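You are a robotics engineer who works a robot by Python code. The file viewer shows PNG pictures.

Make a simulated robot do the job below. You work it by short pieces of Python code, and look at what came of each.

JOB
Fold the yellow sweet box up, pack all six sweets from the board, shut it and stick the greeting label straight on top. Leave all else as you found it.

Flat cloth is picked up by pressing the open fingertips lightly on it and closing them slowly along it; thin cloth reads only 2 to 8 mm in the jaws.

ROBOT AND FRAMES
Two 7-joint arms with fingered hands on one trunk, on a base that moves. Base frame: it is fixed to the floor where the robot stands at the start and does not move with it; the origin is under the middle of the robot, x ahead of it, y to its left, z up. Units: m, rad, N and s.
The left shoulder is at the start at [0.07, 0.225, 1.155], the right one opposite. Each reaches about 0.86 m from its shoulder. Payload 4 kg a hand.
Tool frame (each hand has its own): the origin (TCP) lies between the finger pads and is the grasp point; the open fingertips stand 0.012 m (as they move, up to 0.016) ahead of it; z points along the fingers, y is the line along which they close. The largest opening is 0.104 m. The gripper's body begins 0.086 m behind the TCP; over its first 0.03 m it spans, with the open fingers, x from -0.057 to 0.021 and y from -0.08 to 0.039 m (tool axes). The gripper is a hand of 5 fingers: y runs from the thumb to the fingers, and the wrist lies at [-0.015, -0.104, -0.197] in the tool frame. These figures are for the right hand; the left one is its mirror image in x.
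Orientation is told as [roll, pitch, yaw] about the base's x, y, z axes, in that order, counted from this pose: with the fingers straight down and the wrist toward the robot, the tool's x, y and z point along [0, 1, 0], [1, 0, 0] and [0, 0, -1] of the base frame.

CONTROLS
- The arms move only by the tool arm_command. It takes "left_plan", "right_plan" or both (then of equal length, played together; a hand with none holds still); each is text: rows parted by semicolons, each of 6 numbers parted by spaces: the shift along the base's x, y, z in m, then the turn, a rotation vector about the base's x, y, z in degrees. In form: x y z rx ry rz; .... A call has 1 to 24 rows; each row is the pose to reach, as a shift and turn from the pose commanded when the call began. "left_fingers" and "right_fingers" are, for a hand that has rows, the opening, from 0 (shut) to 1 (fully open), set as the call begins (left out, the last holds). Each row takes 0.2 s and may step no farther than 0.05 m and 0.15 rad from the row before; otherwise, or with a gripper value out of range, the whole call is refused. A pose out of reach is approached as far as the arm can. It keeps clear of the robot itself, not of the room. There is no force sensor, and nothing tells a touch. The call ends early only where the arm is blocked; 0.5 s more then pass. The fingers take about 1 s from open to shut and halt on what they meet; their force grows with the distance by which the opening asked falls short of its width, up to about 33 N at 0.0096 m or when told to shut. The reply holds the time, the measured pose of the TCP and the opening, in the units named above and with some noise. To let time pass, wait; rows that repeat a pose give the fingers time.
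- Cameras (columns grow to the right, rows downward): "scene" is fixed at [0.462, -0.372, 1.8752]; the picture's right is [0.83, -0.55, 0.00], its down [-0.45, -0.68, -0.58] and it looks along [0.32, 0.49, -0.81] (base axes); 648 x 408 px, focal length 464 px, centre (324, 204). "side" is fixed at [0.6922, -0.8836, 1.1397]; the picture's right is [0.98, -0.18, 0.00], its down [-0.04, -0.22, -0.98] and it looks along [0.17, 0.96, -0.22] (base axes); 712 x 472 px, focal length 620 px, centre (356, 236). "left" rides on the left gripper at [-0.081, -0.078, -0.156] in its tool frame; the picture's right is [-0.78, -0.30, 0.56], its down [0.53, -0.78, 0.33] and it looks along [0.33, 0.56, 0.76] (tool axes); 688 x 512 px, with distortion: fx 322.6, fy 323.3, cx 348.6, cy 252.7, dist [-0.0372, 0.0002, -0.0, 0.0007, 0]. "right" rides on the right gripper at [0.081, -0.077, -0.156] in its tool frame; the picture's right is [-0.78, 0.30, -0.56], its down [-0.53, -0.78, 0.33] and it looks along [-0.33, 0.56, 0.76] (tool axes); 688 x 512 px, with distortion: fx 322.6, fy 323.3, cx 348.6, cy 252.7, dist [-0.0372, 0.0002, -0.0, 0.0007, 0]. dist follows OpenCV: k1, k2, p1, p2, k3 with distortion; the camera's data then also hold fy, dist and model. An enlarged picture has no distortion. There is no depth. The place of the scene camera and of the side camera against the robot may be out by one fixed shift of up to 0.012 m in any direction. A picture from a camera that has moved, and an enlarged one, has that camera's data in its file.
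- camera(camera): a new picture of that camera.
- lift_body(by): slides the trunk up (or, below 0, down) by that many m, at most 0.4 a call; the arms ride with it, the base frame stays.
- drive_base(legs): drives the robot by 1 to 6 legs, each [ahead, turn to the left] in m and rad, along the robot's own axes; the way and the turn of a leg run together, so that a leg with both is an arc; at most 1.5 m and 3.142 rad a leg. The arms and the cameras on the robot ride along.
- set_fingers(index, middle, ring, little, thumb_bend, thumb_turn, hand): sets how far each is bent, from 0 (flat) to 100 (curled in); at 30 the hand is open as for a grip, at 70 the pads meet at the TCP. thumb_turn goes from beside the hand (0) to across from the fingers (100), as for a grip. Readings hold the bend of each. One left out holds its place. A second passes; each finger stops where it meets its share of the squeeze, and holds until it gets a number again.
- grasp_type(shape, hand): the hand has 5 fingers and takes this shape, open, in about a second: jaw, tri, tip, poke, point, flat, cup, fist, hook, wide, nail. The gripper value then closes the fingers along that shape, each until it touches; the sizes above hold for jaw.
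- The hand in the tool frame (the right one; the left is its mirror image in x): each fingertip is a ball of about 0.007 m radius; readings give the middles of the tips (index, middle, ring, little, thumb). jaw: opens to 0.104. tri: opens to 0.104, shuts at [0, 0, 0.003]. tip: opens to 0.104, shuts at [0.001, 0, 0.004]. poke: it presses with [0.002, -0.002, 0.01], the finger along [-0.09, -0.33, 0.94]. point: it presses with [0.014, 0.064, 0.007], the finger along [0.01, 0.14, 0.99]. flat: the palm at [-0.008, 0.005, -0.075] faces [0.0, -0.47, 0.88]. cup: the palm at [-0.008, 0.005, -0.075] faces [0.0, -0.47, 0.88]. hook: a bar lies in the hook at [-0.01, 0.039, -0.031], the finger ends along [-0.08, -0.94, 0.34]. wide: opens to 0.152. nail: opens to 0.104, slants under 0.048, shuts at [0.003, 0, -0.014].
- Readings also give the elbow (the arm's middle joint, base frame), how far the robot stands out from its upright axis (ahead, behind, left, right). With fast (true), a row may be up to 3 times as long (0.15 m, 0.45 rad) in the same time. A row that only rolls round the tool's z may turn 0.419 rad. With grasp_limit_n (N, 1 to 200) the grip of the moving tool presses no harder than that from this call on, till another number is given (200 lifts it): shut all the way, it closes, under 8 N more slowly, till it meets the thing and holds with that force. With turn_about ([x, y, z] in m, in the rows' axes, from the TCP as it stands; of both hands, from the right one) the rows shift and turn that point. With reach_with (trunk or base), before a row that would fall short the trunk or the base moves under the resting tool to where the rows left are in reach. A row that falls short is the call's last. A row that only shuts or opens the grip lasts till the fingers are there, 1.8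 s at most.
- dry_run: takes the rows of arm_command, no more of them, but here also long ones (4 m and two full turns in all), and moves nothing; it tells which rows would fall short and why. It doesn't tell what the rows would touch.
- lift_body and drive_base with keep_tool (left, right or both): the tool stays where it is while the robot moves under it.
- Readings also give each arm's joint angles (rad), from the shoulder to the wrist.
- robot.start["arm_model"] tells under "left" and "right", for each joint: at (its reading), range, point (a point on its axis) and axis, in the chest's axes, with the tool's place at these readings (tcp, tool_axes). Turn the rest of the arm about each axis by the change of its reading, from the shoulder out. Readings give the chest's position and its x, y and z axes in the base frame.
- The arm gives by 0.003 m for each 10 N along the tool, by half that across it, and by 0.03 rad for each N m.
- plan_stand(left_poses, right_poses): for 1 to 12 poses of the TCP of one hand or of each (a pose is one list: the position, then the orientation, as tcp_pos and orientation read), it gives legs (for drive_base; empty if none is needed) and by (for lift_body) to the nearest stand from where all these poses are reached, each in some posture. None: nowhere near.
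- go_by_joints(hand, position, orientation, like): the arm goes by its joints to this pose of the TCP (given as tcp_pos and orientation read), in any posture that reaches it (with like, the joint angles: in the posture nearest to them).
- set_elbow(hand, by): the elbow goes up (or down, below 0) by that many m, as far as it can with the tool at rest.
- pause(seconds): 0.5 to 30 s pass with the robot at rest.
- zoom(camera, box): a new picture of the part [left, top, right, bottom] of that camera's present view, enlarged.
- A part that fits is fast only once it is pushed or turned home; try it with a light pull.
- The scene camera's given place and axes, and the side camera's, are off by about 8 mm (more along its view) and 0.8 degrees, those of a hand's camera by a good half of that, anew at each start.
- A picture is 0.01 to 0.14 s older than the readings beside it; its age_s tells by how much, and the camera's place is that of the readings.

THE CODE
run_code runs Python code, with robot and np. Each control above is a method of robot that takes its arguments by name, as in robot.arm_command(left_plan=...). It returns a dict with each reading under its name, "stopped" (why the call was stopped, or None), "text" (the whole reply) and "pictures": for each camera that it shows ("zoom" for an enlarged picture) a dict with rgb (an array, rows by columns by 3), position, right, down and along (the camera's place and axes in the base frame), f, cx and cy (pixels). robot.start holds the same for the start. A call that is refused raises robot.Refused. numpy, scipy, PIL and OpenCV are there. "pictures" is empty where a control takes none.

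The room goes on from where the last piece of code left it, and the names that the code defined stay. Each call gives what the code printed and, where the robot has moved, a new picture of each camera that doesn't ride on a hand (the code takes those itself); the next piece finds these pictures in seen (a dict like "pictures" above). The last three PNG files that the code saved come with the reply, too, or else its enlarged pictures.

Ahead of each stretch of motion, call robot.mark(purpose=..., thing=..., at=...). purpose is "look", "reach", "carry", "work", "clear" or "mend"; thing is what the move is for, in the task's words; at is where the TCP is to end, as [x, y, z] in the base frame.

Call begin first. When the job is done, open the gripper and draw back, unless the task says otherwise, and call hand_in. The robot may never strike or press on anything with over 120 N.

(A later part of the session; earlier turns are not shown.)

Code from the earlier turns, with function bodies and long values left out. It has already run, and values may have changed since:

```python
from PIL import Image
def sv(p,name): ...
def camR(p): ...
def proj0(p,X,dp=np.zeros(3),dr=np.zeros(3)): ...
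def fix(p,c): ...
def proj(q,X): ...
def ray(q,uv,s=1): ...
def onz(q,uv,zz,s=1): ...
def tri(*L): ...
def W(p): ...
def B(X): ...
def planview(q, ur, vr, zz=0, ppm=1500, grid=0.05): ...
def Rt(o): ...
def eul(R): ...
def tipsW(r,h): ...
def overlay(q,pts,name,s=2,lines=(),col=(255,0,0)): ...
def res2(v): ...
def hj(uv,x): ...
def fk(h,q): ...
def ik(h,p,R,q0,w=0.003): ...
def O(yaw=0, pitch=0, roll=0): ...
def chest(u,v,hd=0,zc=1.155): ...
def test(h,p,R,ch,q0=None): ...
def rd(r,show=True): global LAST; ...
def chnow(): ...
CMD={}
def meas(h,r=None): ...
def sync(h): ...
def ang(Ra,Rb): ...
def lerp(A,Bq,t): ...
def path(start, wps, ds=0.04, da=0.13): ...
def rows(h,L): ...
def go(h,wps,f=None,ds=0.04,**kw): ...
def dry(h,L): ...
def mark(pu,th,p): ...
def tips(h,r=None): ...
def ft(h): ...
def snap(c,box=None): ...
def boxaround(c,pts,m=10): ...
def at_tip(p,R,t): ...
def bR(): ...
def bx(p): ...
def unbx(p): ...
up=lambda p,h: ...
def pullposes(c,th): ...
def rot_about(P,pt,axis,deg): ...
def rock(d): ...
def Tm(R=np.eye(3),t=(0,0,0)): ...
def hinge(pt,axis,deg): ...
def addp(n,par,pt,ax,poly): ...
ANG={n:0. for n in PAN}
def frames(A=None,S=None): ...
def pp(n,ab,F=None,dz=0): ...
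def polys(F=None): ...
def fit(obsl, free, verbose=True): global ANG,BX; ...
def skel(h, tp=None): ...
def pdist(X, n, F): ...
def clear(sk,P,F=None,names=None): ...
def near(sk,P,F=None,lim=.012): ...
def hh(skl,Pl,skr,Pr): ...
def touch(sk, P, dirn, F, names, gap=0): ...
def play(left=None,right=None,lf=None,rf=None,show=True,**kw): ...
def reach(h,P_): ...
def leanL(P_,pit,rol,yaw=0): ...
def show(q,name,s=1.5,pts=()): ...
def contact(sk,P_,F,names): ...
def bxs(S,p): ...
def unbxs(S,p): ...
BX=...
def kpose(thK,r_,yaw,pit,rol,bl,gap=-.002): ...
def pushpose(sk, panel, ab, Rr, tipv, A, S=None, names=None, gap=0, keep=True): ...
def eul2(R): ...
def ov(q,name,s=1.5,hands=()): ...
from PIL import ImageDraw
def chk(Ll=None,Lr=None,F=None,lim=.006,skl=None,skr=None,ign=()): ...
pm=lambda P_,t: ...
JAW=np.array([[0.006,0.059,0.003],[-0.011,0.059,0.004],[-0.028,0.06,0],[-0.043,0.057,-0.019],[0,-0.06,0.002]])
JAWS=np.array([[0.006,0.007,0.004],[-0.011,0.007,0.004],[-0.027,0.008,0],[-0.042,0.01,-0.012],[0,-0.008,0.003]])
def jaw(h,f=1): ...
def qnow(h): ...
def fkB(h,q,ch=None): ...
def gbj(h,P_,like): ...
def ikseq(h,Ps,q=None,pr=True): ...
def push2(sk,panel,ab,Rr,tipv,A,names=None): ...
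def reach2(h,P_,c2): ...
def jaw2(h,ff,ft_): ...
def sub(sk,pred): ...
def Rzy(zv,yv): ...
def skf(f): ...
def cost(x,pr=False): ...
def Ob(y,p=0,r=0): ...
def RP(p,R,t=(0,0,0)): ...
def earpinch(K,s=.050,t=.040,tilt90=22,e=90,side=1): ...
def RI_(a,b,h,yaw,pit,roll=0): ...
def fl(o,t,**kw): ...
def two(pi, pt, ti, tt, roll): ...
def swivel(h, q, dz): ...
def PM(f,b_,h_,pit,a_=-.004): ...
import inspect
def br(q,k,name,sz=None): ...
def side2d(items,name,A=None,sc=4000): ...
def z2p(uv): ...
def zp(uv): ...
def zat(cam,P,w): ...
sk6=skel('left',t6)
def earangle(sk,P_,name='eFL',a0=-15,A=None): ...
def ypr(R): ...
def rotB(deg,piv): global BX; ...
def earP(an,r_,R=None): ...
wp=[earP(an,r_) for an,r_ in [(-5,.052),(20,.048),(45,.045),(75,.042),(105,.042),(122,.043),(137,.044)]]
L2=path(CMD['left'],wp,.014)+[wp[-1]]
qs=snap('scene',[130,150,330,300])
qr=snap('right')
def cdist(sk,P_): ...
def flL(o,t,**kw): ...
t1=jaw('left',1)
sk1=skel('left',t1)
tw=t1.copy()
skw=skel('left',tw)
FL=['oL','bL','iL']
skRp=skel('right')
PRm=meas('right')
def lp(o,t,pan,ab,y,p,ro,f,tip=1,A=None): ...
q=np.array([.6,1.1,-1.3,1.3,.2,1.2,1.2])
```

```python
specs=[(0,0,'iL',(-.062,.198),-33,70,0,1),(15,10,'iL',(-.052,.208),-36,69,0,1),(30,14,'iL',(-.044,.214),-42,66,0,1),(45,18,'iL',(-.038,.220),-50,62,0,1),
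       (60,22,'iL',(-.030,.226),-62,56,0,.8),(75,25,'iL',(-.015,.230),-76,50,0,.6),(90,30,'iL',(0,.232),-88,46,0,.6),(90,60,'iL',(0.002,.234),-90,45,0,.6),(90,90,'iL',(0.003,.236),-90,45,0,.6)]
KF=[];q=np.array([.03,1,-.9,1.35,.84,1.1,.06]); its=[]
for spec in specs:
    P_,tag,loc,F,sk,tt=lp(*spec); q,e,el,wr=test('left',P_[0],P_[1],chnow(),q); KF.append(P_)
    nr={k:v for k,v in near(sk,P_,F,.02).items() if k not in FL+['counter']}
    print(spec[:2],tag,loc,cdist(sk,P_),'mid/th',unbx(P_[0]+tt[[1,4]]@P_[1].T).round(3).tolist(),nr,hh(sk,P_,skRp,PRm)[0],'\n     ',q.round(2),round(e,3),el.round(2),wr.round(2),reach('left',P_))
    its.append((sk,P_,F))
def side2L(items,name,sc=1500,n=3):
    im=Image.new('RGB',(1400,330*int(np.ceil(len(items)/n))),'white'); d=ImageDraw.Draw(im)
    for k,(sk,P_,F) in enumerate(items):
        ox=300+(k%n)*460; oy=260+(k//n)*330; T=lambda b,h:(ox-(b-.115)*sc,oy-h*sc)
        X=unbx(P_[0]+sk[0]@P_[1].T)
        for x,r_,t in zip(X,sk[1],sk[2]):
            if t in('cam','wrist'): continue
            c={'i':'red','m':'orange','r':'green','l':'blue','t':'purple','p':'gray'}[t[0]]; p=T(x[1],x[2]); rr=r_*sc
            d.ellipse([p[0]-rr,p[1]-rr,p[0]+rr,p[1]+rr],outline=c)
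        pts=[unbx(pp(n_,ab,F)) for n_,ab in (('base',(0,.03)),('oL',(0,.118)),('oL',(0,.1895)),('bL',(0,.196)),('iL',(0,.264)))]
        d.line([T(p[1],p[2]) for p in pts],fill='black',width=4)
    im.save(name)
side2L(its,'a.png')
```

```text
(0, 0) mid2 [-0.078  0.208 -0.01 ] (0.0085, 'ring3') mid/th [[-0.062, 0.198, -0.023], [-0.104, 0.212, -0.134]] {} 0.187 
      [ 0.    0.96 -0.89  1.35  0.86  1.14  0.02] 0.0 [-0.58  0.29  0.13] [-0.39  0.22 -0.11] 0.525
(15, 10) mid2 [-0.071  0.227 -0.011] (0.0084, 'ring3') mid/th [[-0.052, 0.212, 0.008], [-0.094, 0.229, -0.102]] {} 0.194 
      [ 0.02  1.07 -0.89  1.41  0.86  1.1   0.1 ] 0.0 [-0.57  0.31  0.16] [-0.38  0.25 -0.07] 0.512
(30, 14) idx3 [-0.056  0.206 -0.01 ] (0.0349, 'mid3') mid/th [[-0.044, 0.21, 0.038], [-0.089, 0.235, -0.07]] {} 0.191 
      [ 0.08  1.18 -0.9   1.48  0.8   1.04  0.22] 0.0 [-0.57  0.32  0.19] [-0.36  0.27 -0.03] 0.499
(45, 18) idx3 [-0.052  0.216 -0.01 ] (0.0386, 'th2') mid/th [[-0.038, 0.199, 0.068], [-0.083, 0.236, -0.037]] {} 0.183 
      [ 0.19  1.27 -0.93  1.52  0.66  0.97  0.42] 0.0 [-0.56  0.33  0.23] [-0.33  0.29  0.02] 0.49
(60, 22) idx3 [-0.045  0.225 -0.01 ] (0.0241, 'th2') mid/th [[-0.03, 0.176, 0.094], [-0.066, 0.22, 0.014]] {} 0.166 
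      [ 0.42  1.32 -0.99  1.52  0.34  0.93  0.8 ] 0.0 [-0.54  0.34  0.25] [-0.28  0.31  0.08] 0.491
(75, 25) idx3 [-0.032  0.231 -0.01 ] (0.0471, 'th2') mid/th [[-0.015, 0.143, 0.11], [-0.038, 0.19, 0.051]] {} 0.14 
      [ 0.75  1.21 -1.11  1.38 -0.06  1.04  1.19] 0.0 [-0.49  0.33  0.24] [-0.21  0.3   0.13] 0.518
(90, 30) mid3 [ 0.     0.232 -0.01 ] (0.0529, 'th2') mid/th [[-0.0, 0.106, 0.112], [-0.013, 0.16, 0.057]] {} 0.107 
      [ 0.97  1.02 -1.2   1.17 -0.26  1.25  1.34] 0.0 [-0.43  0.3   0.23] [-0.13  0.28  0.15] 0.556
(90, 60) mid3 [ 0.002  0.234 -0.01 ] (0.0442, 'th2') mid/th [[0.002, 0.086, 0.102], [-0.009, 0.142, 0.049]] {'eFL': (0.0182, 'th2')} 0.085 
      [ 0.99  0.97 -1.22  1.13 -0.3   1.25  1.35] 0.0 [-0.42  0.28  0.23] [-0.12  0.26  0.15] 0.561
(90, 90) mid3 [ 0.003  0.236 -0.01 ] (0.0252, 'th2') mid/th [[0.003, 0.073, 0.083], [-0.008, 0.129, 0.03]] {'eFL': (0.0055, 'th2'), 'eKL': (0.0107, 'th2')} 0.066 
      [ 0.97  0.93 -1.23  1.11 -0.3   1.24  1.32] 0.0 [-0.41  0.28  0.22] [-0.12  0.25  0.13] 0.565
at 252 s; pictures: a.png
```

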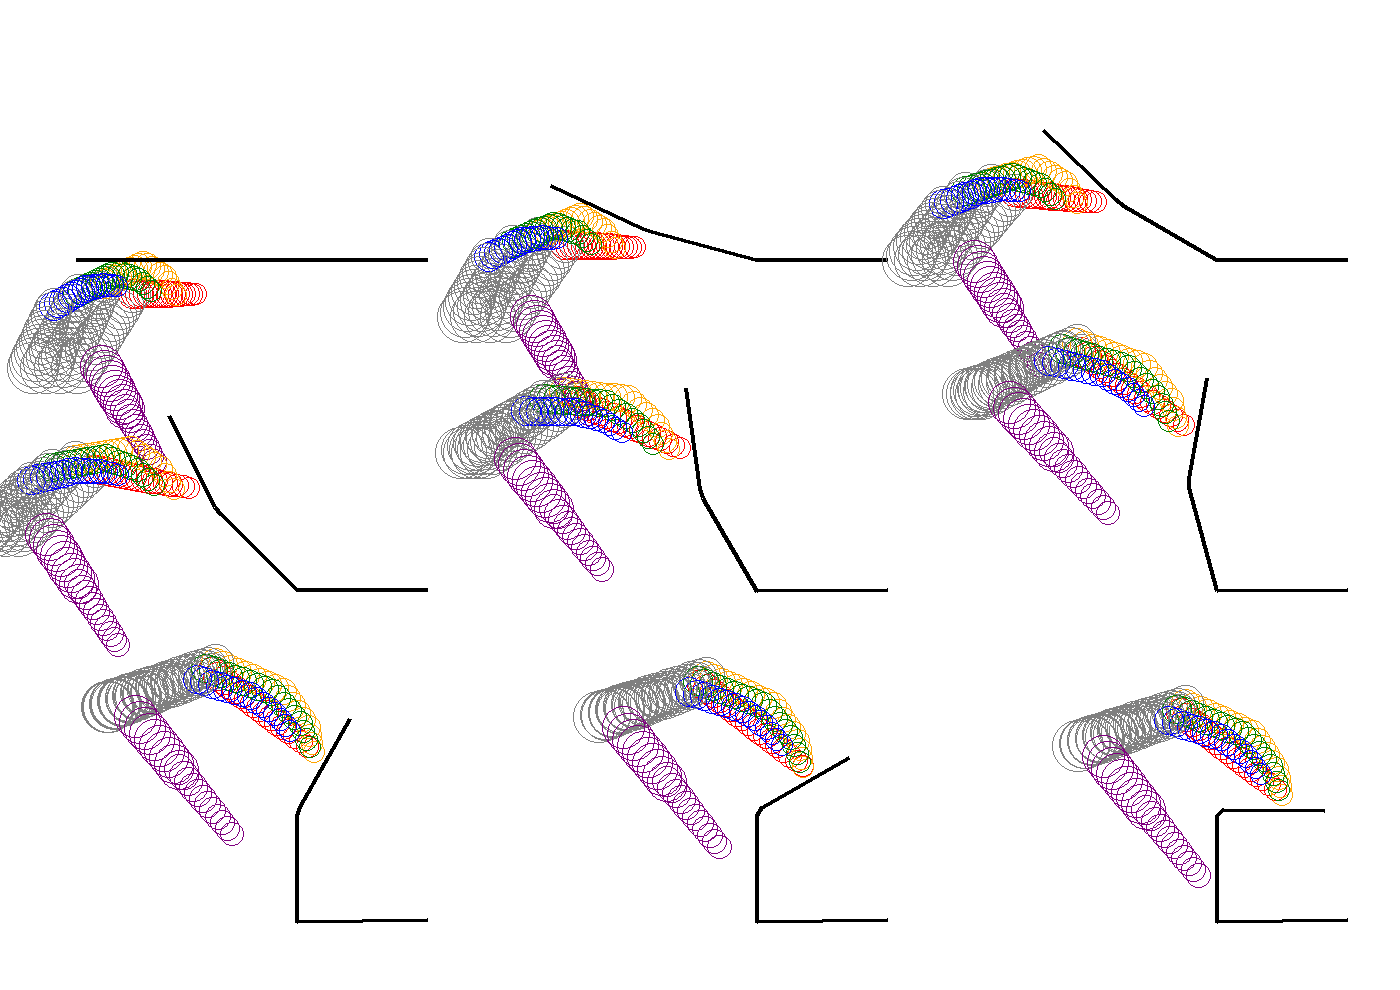

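```python
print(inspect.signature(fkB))
Q0=CMD['left']
Pout=RP([-.165,.185,.075],Ob(-20,24),t1[1])
Lo=path(Q0,[(Q0[0]+[-.004,.02,.02],None,.02),(Q0[0]+[-.012,.04,.052],None,.035),(Q0[0]+[-.06,.085,.055],Ob(-15,14),.045),Pout],.045)
F=frames(flL(0,0))
chk(Lo,None,F=F,skl=sk1,skr=skRp,lim=.012); qa=ikseq('left',Lo)[-1]
Ppre=(KF[0][0]+[-.055,.02,-.008],KF[0][1]); qb,e,el,wr=test('left',Ppre[0],Ppre[1],chnow(),np.array([.2,1.1,-1.1,1.5,.7,1.1,.3])); print(qb.round(2),e,el)
for s in np.linspace(0,1,11):
    P_=fkB('left',qa+(qb-qa)*s); print(round(s,1),P_[0].round(3),ypr(P_[1]),near(sk1,P_[:2],F,.04))
```

```text
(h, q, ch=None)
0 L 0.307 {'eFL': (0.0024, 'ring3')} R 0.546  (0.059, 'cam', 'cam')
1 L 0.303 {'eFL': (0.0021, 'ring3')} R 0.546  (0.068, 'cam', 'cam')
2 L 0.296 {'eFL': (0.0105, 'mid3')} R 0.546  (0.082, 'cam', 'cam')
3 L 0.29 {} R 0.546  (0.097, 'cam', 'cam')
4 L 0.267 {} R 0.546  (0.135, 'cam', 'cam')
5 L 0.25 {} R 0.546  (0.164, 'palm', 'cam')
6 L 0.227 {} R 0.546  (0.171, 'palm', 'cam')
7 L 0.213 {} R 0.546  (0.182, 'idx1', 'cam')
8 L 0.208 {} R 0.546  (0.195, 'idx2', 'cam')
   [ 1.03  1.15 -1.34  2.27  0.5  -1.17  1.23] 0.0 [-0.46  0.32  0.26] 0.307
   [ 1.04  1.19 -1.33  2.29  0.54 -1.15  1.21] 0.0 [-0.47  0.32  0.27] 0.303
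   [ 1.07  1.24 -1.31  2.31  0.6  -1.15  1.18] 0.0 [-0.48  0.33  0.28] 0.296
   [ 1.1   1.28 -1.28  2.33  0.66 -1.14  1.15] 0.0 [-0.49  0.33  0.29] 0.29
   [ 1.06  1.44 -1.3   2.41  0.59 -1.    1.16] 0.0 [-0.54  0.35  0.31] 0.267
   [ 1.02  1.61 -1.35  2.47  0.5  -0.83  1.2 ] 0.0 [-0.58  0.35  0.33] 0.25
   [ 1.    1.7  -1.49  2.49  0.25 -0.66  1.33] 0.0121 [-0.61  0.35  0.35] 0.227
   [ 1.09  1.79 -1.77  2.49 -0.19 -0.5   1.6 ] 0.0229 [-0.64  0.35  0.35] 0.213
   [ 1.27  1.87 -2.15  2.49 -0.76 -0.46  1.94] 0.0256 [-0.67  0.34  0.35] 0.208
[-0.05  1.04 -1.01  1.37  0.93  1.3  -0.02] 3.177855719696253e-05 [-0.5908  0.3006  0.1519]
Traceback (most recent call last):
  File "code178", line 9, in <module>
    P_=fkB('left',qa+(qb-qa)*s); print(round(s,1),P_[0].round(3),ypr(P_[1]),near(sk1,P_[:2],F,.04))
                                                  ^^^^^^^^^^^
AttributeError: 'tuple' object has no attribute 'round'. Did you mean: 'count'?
at 252 s; pictures: none, as the robot has not moved
```

```python
Pout=RP([-.125,.245,.055],Ob(-14,20),t1[1])
Lo=path(Q0,[(Q0[0]+[-.004,.02,.02],None,.02),(Q0[0]+[-.012,.04,.052],None,.035),(Q0[0]+[-.06,.11,.05],Ob(-13,13),.045),Pout],.045)
chk(Lo,None,F=F,skl=sk1,skr=skRp,lim=.012); qa=ikseq('left',Lo)[-1]
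Ppre=(KF[0][0]+[-.05,.02,-.008],KF[0][1]); qb,e,el,wr=test('left',Ppre[0],Ppre[1],chnow(),np.array([.4,1.2,-1.2,1.5,.5,1.1,.6])); print(qb.round(2),e,el)
for s in np.linspace(0,1,11):
    o=fkB('left',qa+(qb-qa)*s); P_=o[0]; print(round(s,1),P_[0].round(3),ypr(P_[1]),unbx(pm(P_,t1[1])).round(3),near(sk1,P_[:2],F,.04),np.round(o[1][3],2) if len(o)>1 and np.ndim(o[1])==2 else o[1:])
dry('left',Lo)
```

```text
0 L 0.307 {'eFL': (0.0024, 'ring3')} R 0.546  (0.059, 'cam', 'cam')
1 L 0.303 {'eFL': (0.0021, 'ring3')} R 0.546  (0.068, 'cam', 'cam')
2 L 0.296 {'eFL': (0.0105, 'mid3')} R 0.546  (0.082, 'cam', 'cam')
3 L 0.29 {} R 0.546  (0.097, 'cam', 'cam')
4 L 0.272 {} R 0.546  (0.139, 'cam', 'cam')
5 L 0.261 {} R 0.546  (0.183, 'cam', 'cam')
6 L 0.251 {} R 0.546  (0.211, 'palm', 'cam')
7 L 0.253 {} R 0.546  (0.239, 'palm', 'cam')
   [ 1.03  1.15 -1.34  2.27  0.5  -1.17  1.23] 0.0 [-0.46  0.32  0.26] 0.307
   [ 1.04  1.19 -1.33  2.29  0.54 -1.15  1.21] 0.0 [-0.47  0.32  0.27] 0.303
   [ 1.07  1.24 -1.31  2.31  0.6  -1.15  1.18] 0.0 [-0.48  0.33  0.28] 0.296
   [ 1.1   1.28 -1.28  2.33  0.66 -1.14  1.15] 0.0 [-0.49  0.33  0.29] 0.29
   [ 1.06  1.47 -1.31  2.39  0.61 -0.98  1.15] 0.0 [-0.54  0.35  0.31] 0.272
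   [ 1.02  1.66 -1.36  2.43  0.53 -0.78  1.17] 0.0 [-0.6   0.35  0.34] 0.261
   [ 1.01  1.76 -1.57  2.47  0.14 -0.64  1.42] 0.0001 [-0.63  0.35  0.36] 0.251
   [ 1.08  1.84 -1.85  2.46 -0.34 -0.57  1.72] 0.0001 [-0.66  0.35  0.36] 0.253
[-0.02  1.04 -1.05  1.36  0.95  1.3  -0.03] 6.303327522880142e-05 [-0.5847  0.3008  0.1525]
0.0 [-0.295  0.15   0.039] [-5. 20.  0.] [-0.125  0.245  0.055] {} [-0.66  0.35  0.36]
0.1 [-0.302  0.138 -0.002] [-16.  13.  -1.] [-0.134  0.223  0.008] {} [-0.63  0.35  0.35]
0.2 [-0.308  0.121 -0.032] [-25.  10.  -4.] [-0.145  0.198 -0.026] {} [-0.61  0.35  0.34]
0.3 [-0.311  0.102 -0.054] [-32.  11.  -9.] [-0.154  0.172 -0.048] {} [-0.59  0.35  0.33]
0.4 [-0.308  0.082 -0.067] [-38.  16. -13.] [-0.159  0.146 -0.057] {} [-0.57  0.35  0.3 ]
0.5 [-0.301  0.064 -0.074] [-41.  23. -16.] [-0.157  0.126 -0.057] {} [-0.56  0.35  0.28]
0.6 [-0.287  0.052 -0.076] [-41.  33. -17.] [-0.148  0.115 -0.05 ] {} [-0.55  0.34  0.26]
0.7 [-0.271  0.051 -0.076] [-39.  43. -17.] [-0.134  0.118 -0.041] {'oL': (0.0391, 'lit2')} [-0.55  0.33  0.23]
0.8 [-0.254  0.065 -0.076] [-34.  53. -15.] [-0.119  0.137 -0.033] {'oL': (0.0271, 'lit3'), 'bL': (0.0326, 'lit3'), 'iL': (0.0343, 'lit2')} [-0.56  0.33  0.2 ]
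0.9 [-0.243  0.094 -0.079] [-28.  62. -10.] [-0.108  0.173 -0.029] {'oL': (0.0242, 'ring3'), 'bL': (0.0271, 'ring3'), 'iL': (0.0258, 'lit3')} [-0.57  0.31  0.18]
1.0 [-0.244  0.139 -0.085] [-24.  70.  -0.] [-0.108  0.225 -0.031] {'iL': (0.0326, 'ring3')} [-0.58  0.3   0.15]
dry left 8 every row is in reach
at 252 s; pictures: scene, side
```

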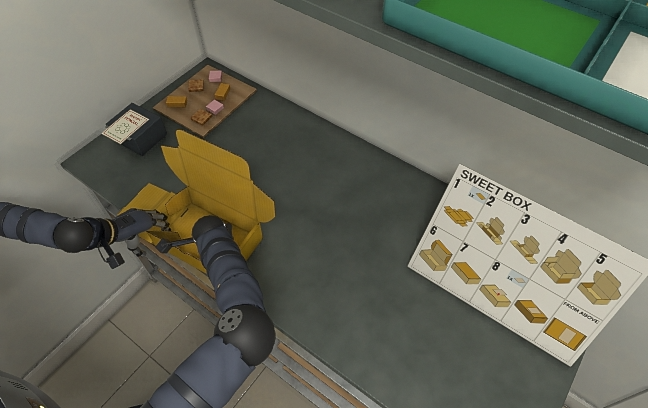

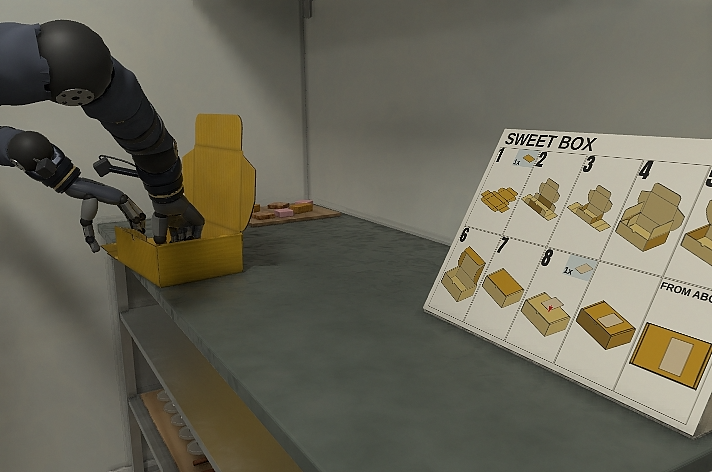

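```python
Pout=RP([-.13,.24,.04],Ob(-22,11),t1[1])
Lo=path(Q0,[(Q0[0]+[-.004,.02,.02],None,.02),(Q0[0]+[-.012,.04,.052],None,.035),(Q0[0]+[-.06,.11,.05],Ob(-16,10),.045),Pout],.045)
Ppre=(KF[0][0]+[-.06,.02,-.008],KF[0][1])
mark('reach','left side flap of the box',Ppre[0])
r=play(left=Lo,lf=1); assert play.ok
qa=qnow('left'); qb,e,el,wr=test('left',Ppre[0],Ppre[1],chnow(),np.array([.4,1.2,-1.2,1.5,.5,1.1,.6]))
cl=min(min(v[0] for v in clear(sk1,fkB('left',qa+(qb-qa)*s)[0][:2],F).values()) for s in np.linspace(0,1,21)); print('clear',cl,qb.round(2))
if cl>.018: r=gbj('left',Ppre,qb)
print(unbx(tips('left')).round(4)); print(unbx(tips('right')[0]).round(4))
qs=snap('scene',[110,150,330,300]); ql=snap('left'); ANG['eFL']=72
show(qs,'a.png',2); show(ql,'b.png',2)
```

```text
t 254.1 stopped: None chest [-0.664 -0.2    0.332]
  left [-0.299   0.1517  0.0312] ypr [-12.9  10.9   0.2] w 0.0972 q [ 0.99  1.84 -1.65  2.4   0.23 -0.42  1.2 ] el [-0.65  0.35  0.37]
  right [-0.1025 -0.127   0.0173] ypr [ 53.4 -11.2   0.7] w 0.0001 q [ 1.66  0.09 -2.05  1.3   1.69 -0.71  0.27] el [-0.27 -0.43  0.35]
  err left [ 0.0021 -0.0014 -0.0015] [0.2 0.1 0.5]
clear 0.0037 [-0.03  1.06 -1.06  1.37  0.96  1.32 -0.04]
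[[-0.1347  0.2238  0.0392]
 [-0.1283  0.239   0.0392]
 [-0.122   0.254   0.0426]
 [-0.1226  0.2707  0.0607]
 [-0.24    0.2714  0.0193]]
[ 0.0007 -0.0012  0.0064]
at 255 s; pictures: scene, side, a.png, b.png
```

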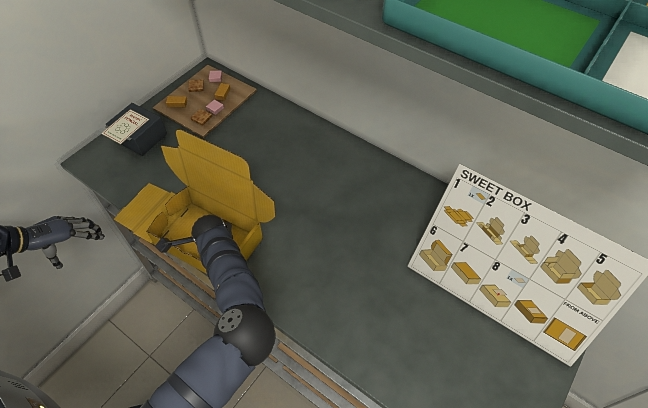

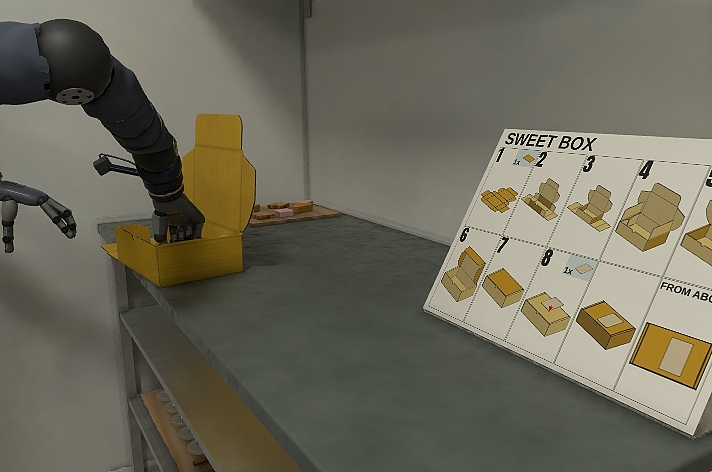

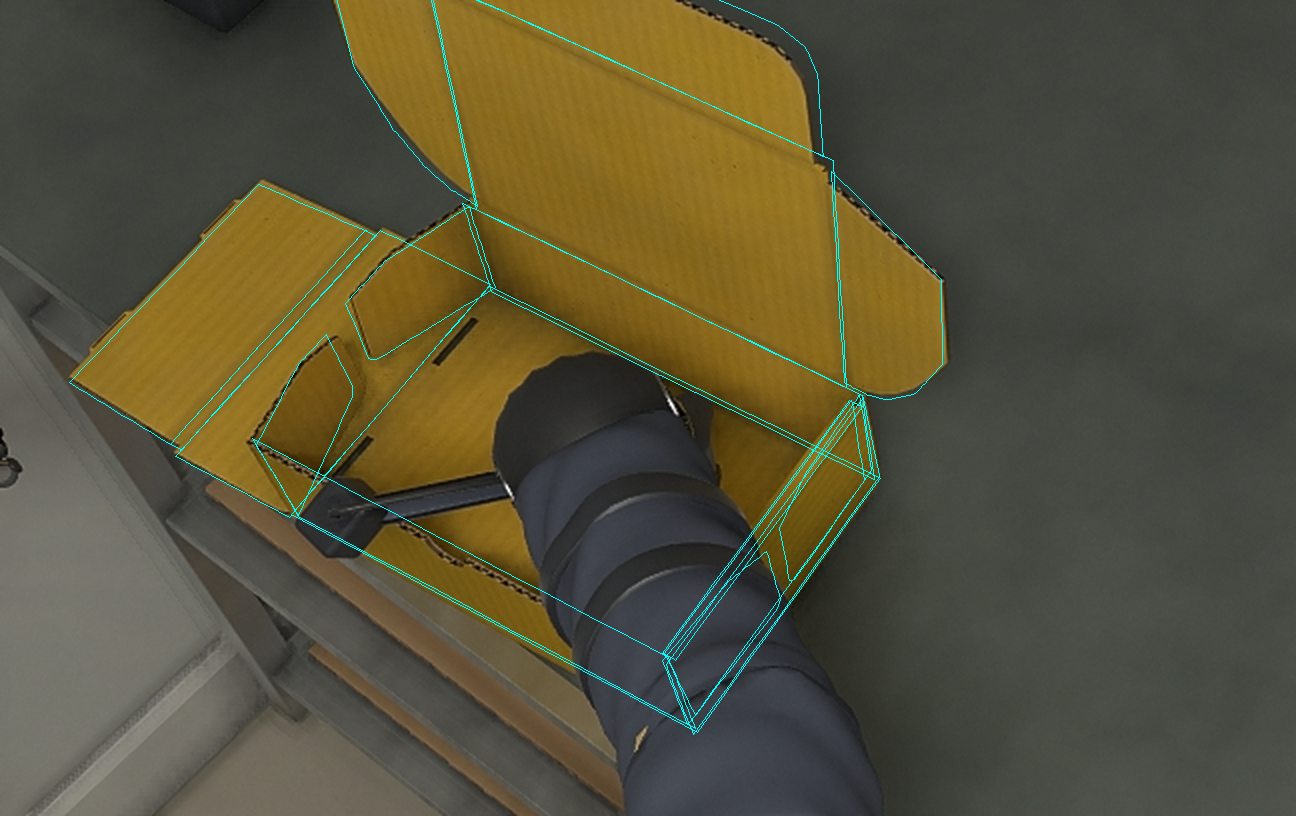

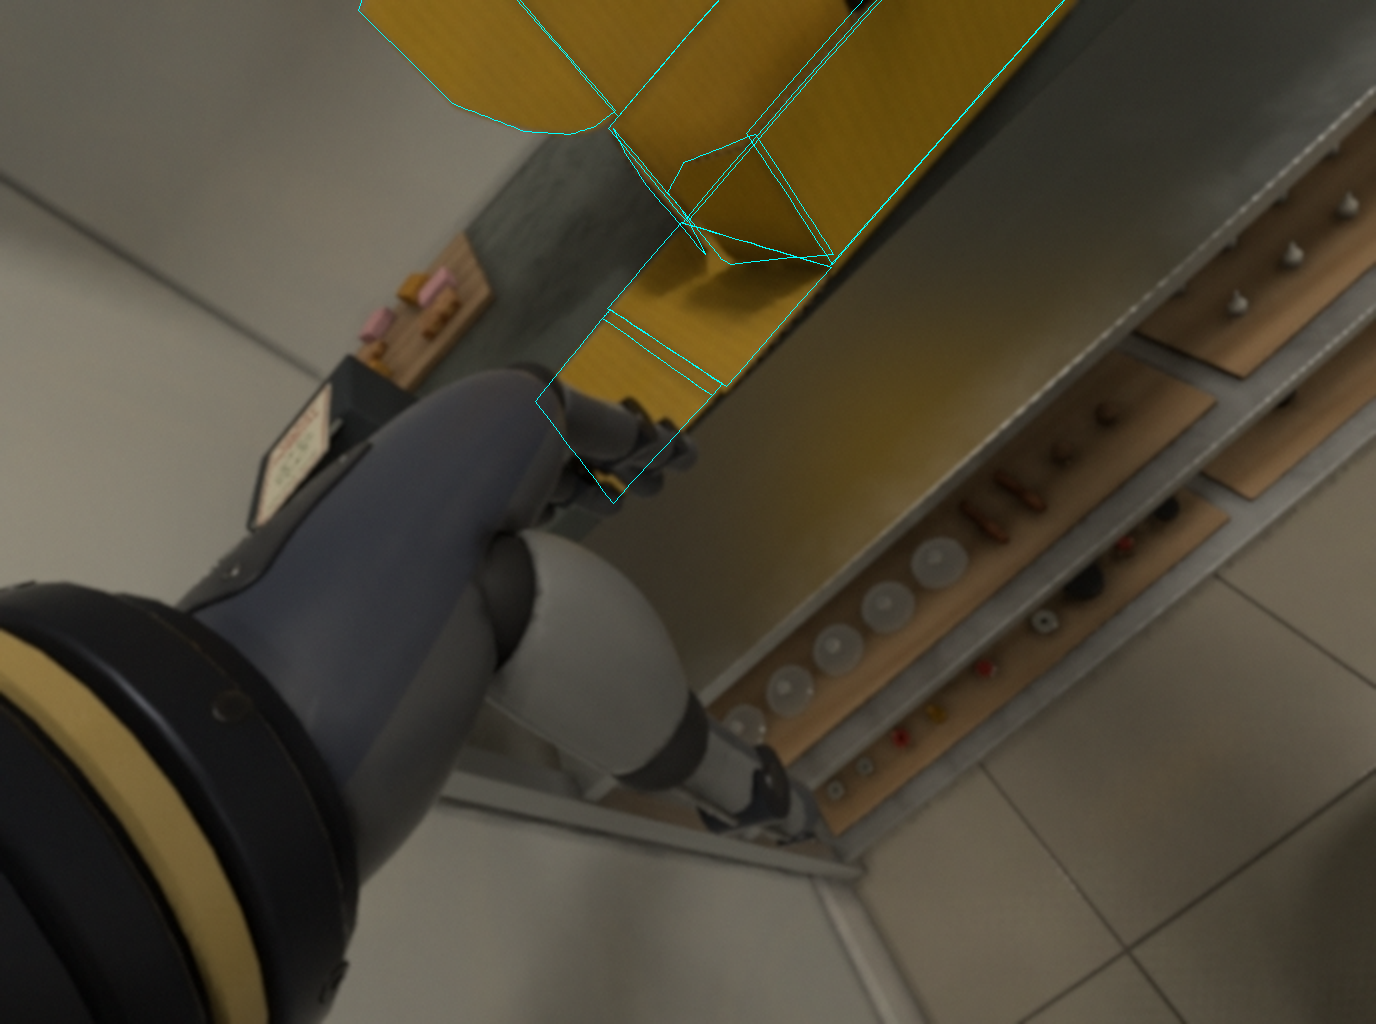

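```python
def jpath(h,qa,qb,sk,F,pr=True):
    m=1
    for s in np.linspace(0,1,11):
        o=fkB(h,qa+(qb-qa)*s); P_=o[0]; c=clear(sk,P_[:2],F); k=min(c,key=lambda k:c[k][0]); m=min(m,c[k][0])
        if pr: print(round(s,1),P_[0].round(3),ypr(P_[1]),k,c[k])
    return m
jpath('left',qa,qb,sk1,F)
for off,y,p in [((-.08,.03,-.01),-33,70),((-.07,.03,0.0),-35,55),((-.07,.03,0.02),-35,45),((-.09,.04,0.01),-35,55)]:
    Pp=(KF[0][0]+off,Ob(y,p))
    for seed in ([.4,1.2,-1.2,1.5,.5,1.1,.6],[.8,1.5,-1.7,1.8,.5,1.1,.8]):
        qb,e,el,wr=test('left',Pp[0],Pp[1],chnow(),np.array(seed)); print(off,y,p,qb.round(2),round(e,4),jpath('left',qa,qb,sk1,F,False))
```

```text
0.0 [-0.299  0.152  0.032] [-13.  11.   0.] iL (0.0593, 'ring3')
0.1 [-0.292  0.135  0.01 ] [-21.  11.  -3.] iL (0.0417, 'ring3')
0.2 [-0.285  0.116 -0.008] [-28.  14.  -7.] oL (0.0305, 'ring3')
0.3 [-0.278  0.099 -0.022] [-33.  18. -10.] oL (0.0213, 'lit3')
0.4 [-0.269  0.083 -0.033] [-36.  25. -12.] oL (0.0148, 'lit3')
0.5 [-0.259  0.073 -0.042] [-37.  32. -13.] oL (0.01, 'lit3')
0.6 [-0.25   0.068 -0.049] [-37.  40. -14.] oL (0.0057, 'lit3')
0.7 [-0.242  0.072 -0.055] [-34.  49. -13.] oL (0.0037, 'lit3')
0.8 [-0.239  0.085 -0.063] [-31.  57. -11.] oL (0.0084, 'lit3')
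0.9 [-0.241  0.108 -0.073] [-27.  64.  -7.] iL (0.0216, 'ring3')
1.0 [-0.254  0.139 -0.085] [-24.  70.  -0.] iL (0.0405, 'ring3')
(-0.08, 0.03, -0.01) -33 70 [-0.06  1.08 -1.08  1.37  0.97  1.38 -0.05] 0.0001 0.0157
(-0.08, 0.03, -0.01) -33 70 [ 0.27  1.12 -1.57  1.37  1.17  1.53 -0.12] 0.0001 0.0335
(-0.07, 0.03, 0.0) -35 55 [ 0.05  1.29 -1.21  1.62  1.11  1.09 -0.11] 0.0001 0.029
(-0.07, 0.03, 0.0) -35 55 [ 0.45  1.3  -1.71  1.62  1.23  1.2  -0.16] 0.0001 0.0361
(-0.07, 0.03, 0.02) -35 45 [ 0.17  1.45 -1.3   1.82  1.24  0.89 -0.18] 0.0002 0.0248
(-0.07, 0.03, 0.02) -35 45 [ 0.6   1.45 -1.77  1.82  1.29  0.94 -0.2 ] 0.0002 0.0248
(-0.09, 0.04, 0.01) -35 55 [ 0.05  1.35 -1.27  1.66  1.13  1.16 -0.12] 0.0001 0.0443
(-0.09, 0.04, 0.01) -35 55 [ 0.46  1.36 -1.76  1.66  1.22  1.24 -0.16] 0.0001 0.0497
at 255 s; pictures: none, as the robot has not moved
```

```python
Pp=(KF[0][0]+[-.085,.035,.003],Ob(-34,58))
qb,e,el,wr=test('left',Pp[0],Pp[1],chnow(),np.array([.6,1.4,-1.5,1.7,.5,1.1,.7])); print(qb.round(2),e,jpath('left',qa,qb,sk1,F,False))
mark('reach','left side flap of the box',Pp[0])
r=gbj('left',Pp,qb)
print(unbx(tips('left')).round(4)); print(unbx(tips('right')[0]).round(4))
K0=(KF[0][0]+[0,0,-.005],KF[0][1])
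La=path(CMD['left'],[(K0[0]+[-.03,.008,-.002],K0[1],.03),(K0[0],None,.015)])
chk(La,None,F=F,skl=sk1,skr=skRp,lim=.012); dry('left',La+path(K0,KF[1:],.02))
ql=snap('left'); show(ql,'b.png',2)
```

```text
[ 0.25  1.3  -1.51  1.6   1.18  1.26 -0.16] 9.437280771585573e-05 0.0433
t 259.1 stopped: None chest [-0.664 -0.199  0.332]
  left [-0.2785  0.1537 -0.0746] ypr [-25.8  58.    0.5] w 0.0972 q [ 0.21  1.3  -1.47  1.61  1.17  1.25 -0.16] el [-0.56  0.34  0.23]
  right [-0.1013 -0.1256  0.0168] ypr [ 53.4 -11.1   0.7] w 0.0957 q [ 1.66  0.09 -2.04  1.29  1.68 -0.71  0.27] el [-0.26 -0.44  0.35]
[[-0.1415  0.2255 -0.0267]
 [-0.132   0.2391 -0.0264]
 [-0.1248  0.2538 -0.0237]
 [-0.1309  0.2765 -0.0163]
 [-0.191   0.2664 -0.1248]]
[0.0006 0.0001 0.0049]
0 L 0.488 {} R 0.545  (0.24, 'idx3', 'idx3')
1 L 0.505 {} R 0.545  (0.225, 'idx3', 'idx3')
2 L 0.522 {} R 0.545  (0.211, 'idx3', 'idx3')
3 L 0.524 {} R 0.545  (0.203, 'idx3', 'idx3')
4 L 0.526 {'iL': (0.0089, 'ring2')} R 0.545  (0.195, 'idx3', 'idx3')
5 L 0.528 {'bL': (0.0081, 'mid2'), 'iL': (0.0046, 'mid2'), 'counter': (0.007, 'ring3')} R 0.545  (0.188, 'idx3', 'idx3')
dry left 25 every row is in reach
at 260 s; pictures: scene, side, b.png
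```

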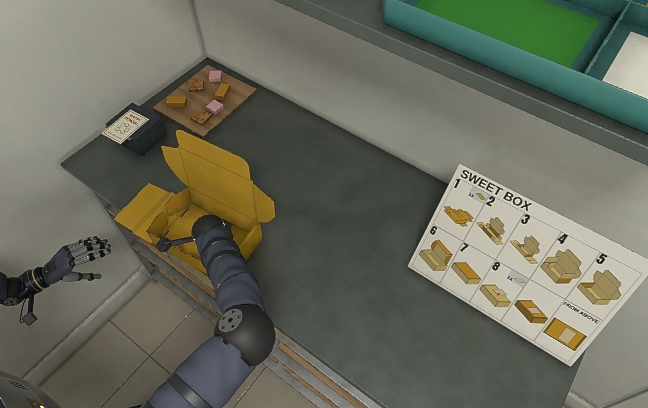

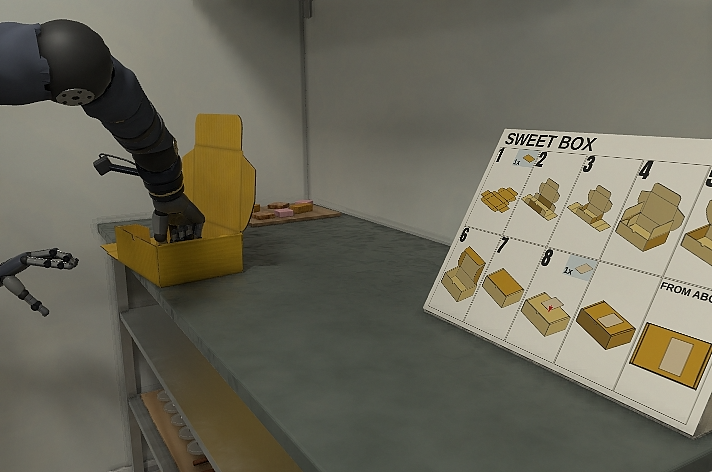

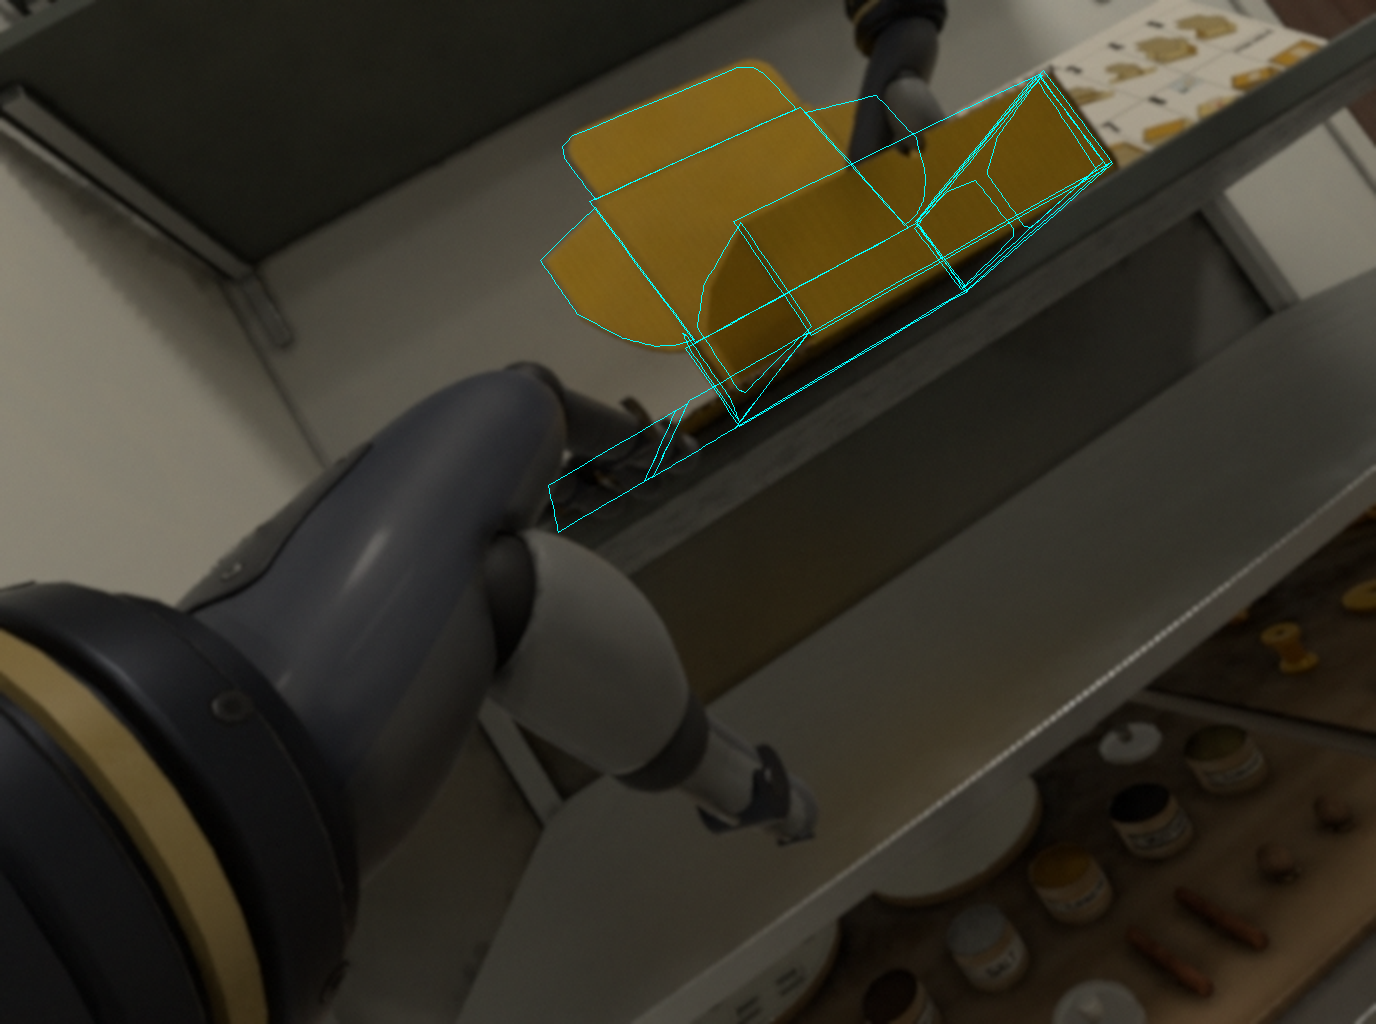

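```python
Lb=path(K0,[(KF[0][0]+[.001,.005,.018],KF[0][1],.012),KF[1],KF[2],KF[3]],.016)
print([cdist(sk1,P_)[0] for P_ in Lb])
mark('work','left side flap of the box',KF[3][0])
r=play(left=La+Lb)
print(unbx(tips('left')).round(4)); print(unbx(tips('right')[0]).round(4))
ANG=flL(45,18)
qs=snap('scene',[110,150,330,300]); ql=snap('left')
show(qs,'a.png',2); show(ql,'b.png',2)
```

```text
[0.008, 0.0075, 0.0058, 0.0084, 0.0163, 0.0253, 0.0349, 0.042, 0.0403, 0.0386]
t 264.2 stopped: None chest [-0.665 -0.2    0.332]
  left [-0.1759  0.1355  0.0189] ypr [-41.7  61.9   0.6] w 0.0976 q [ 0.53  1.32 -1.38  1.54  0.82  1.03  0.31] el [-0.54  0.34  0.25]
  right [-0.103  -0.1282  0.0172] ypr [ 53.4 -11.1   0.7] w 0.0 q [ 1.66  0.09 -2.04  1.3   1.68 -0.71  0.27] el [-0.26 -0.44  0.35]
  err left [-0.0009 -0.0006  0.0015] [ 0.3 -0.1  0.2]
[[-0.0525  0.1884  0.0726]
 [-0.0389  0.1988  0.069 ]
 [-0.0287  0.2117  0.0718]
 [-0.0286  0.2354  0.0781]
 [-0.0844  0.2365 -0.0332]]
[-0.0011 -0.003   0.0042]
at 265 s; pictures: scene, side, a.png, b.png
```

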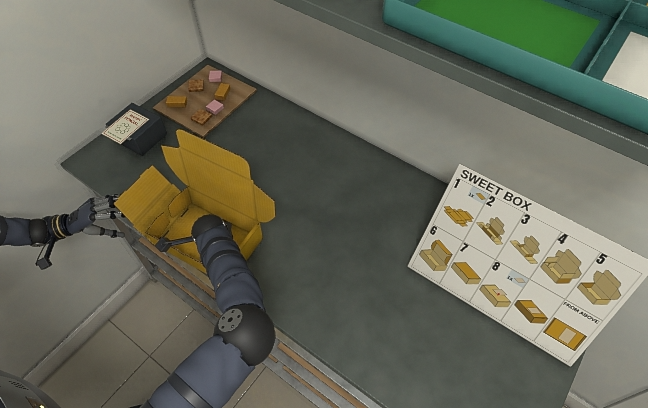

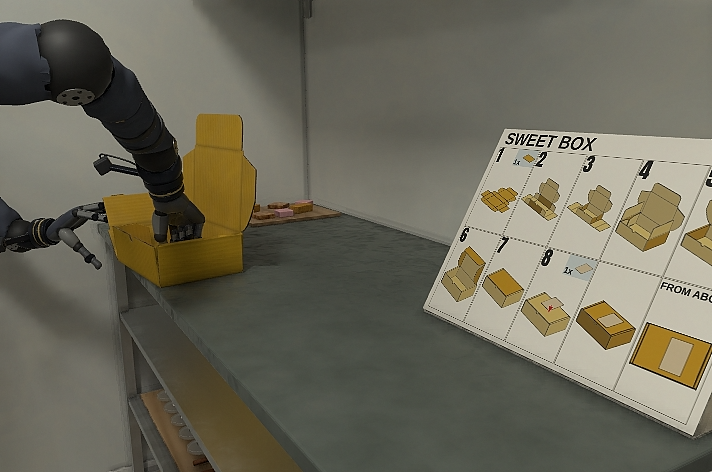

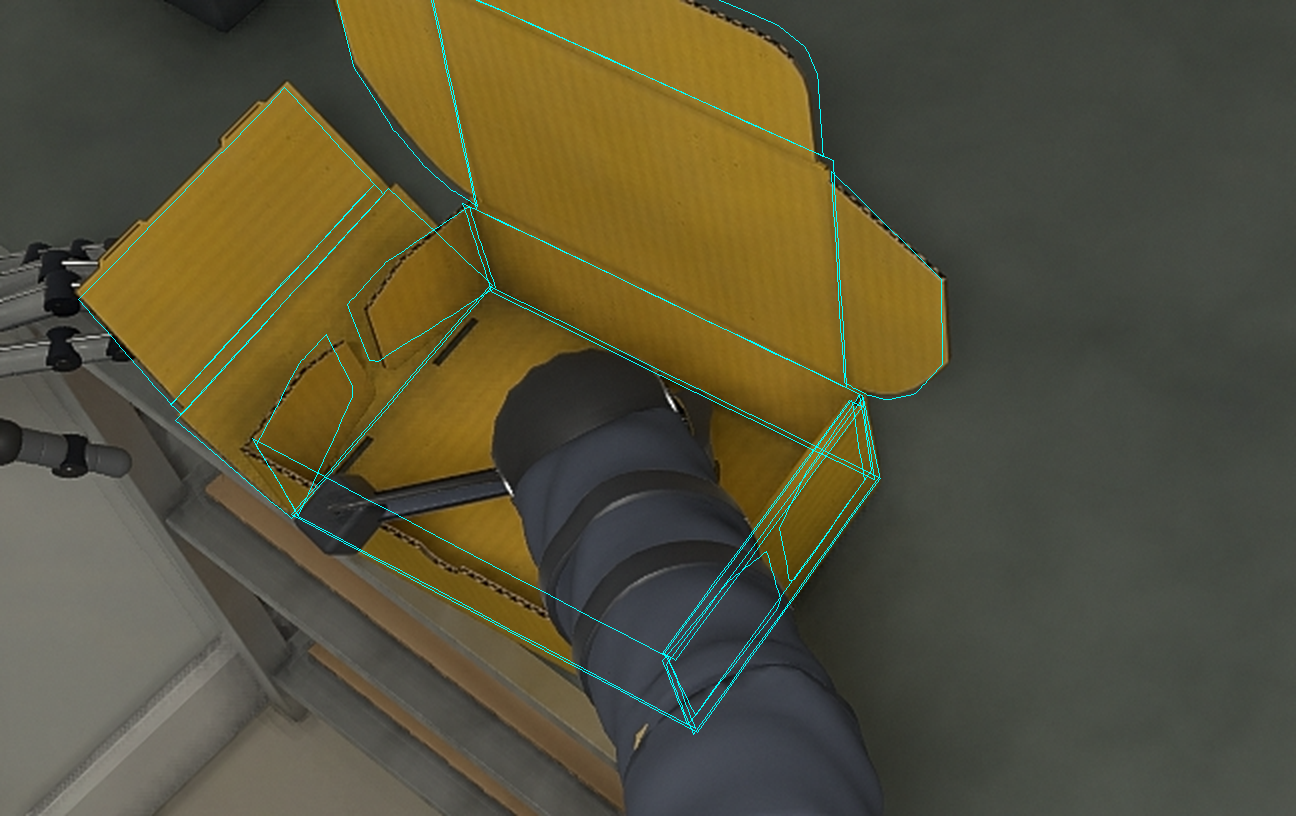

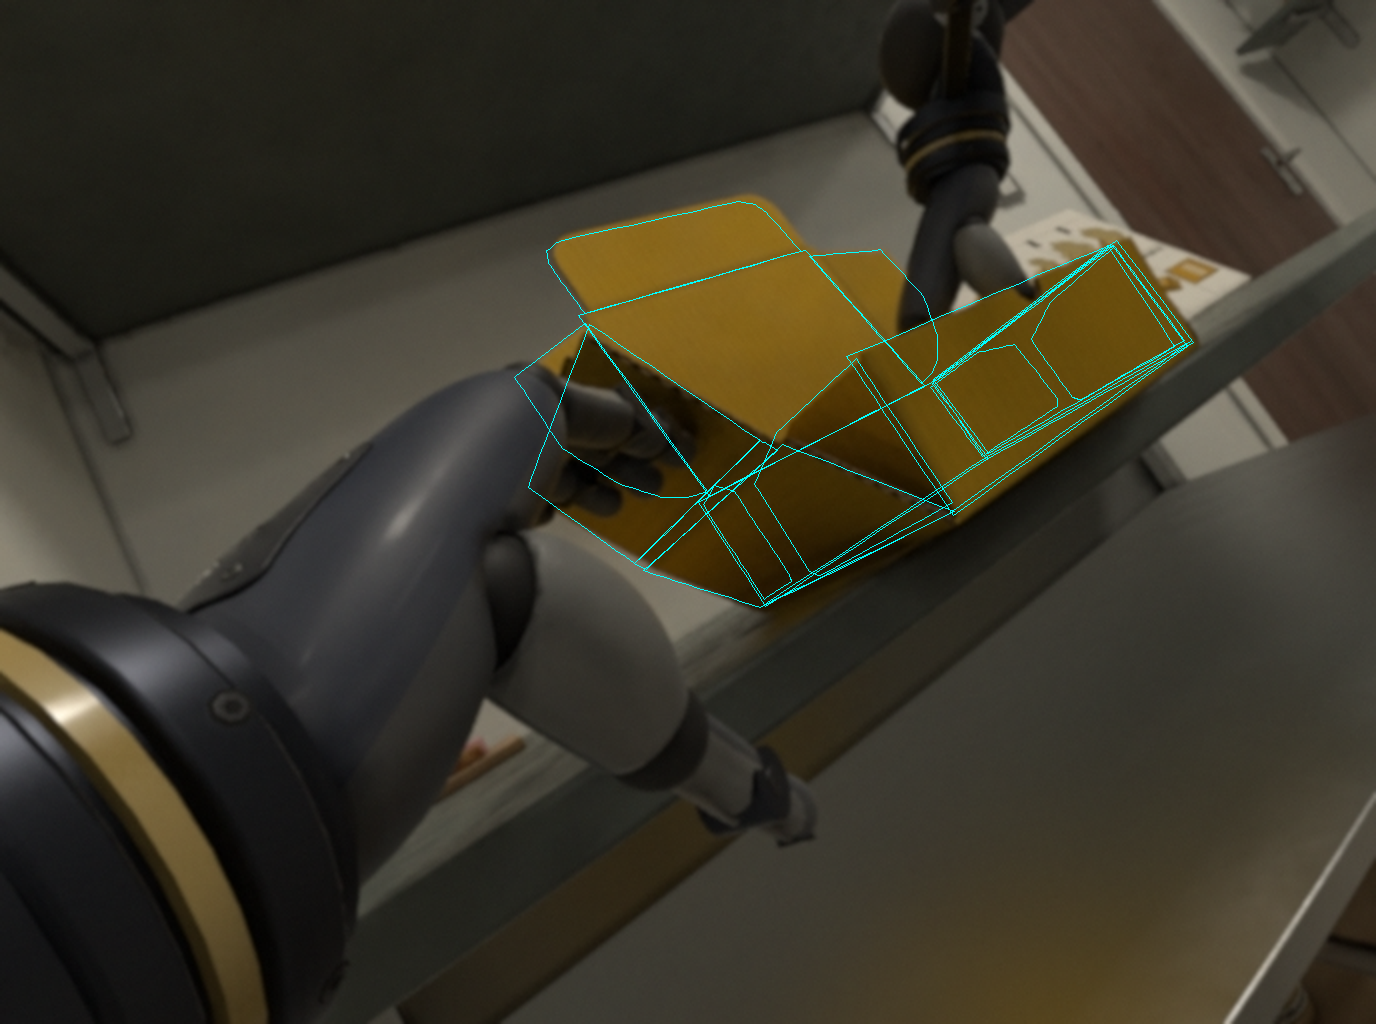

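```python
mark('work','left side wall of the box',KF[7][0])
r=play(left=path(CMD['left'],[KF[4]],.02),lf=.8,show=False); assert play.ok
r=play(left=path(CMD['left'],[KF[5],KF[6],KF[7]],.016),lf=.6)
print(unbx(tips('left')).round(4)); print(unbx(tips('right')[0]).round(4))
ANG=flL(88,62)
qs=snap('scene',[130,150,330,300]); ql=snap('left'); qr=snap('right')
show(qs,'a.png',2); show(ql,'b.png',2); br(qr,1.5,'c.png',(1032,768))
```

```text
t 269.3 stopped: None chest [-0.665 -0.199  0.332]
  left [-0.1046  0.0498  0.0824] ypr [-81.7  45.1   0.2] w 0.0642 q [ 1.16  0.99 -1.51  1.14 -0.12  1.23  1.25] el [-0.41  0.29  0.26]
  right [-0.1022 -0.125   0.0175] ypr [ 53.4 -11.2   0.6] w 0.096 q [ 1.66  0.09 -2.04  1.29  1.68 -0.71  0.27] el [-0.26 -0.44  0.35]
  err left [-0.001   0.0012  0.0017] [-0.1 -0.2 -0.2]
[[-0.0162  0.0876  0.1088]
 [ 0.001   0.0922  0.1059]
 [ 0.0166  0.0918  0.1114]
 [ 0.0331  0.1     0.1214]
 [-0.0102  0.1461  0.0525]]
[ 0.0002 -0.0003  0.0059]
at 269 s; pictures: scene, side, a.png, b.png, c.png
```

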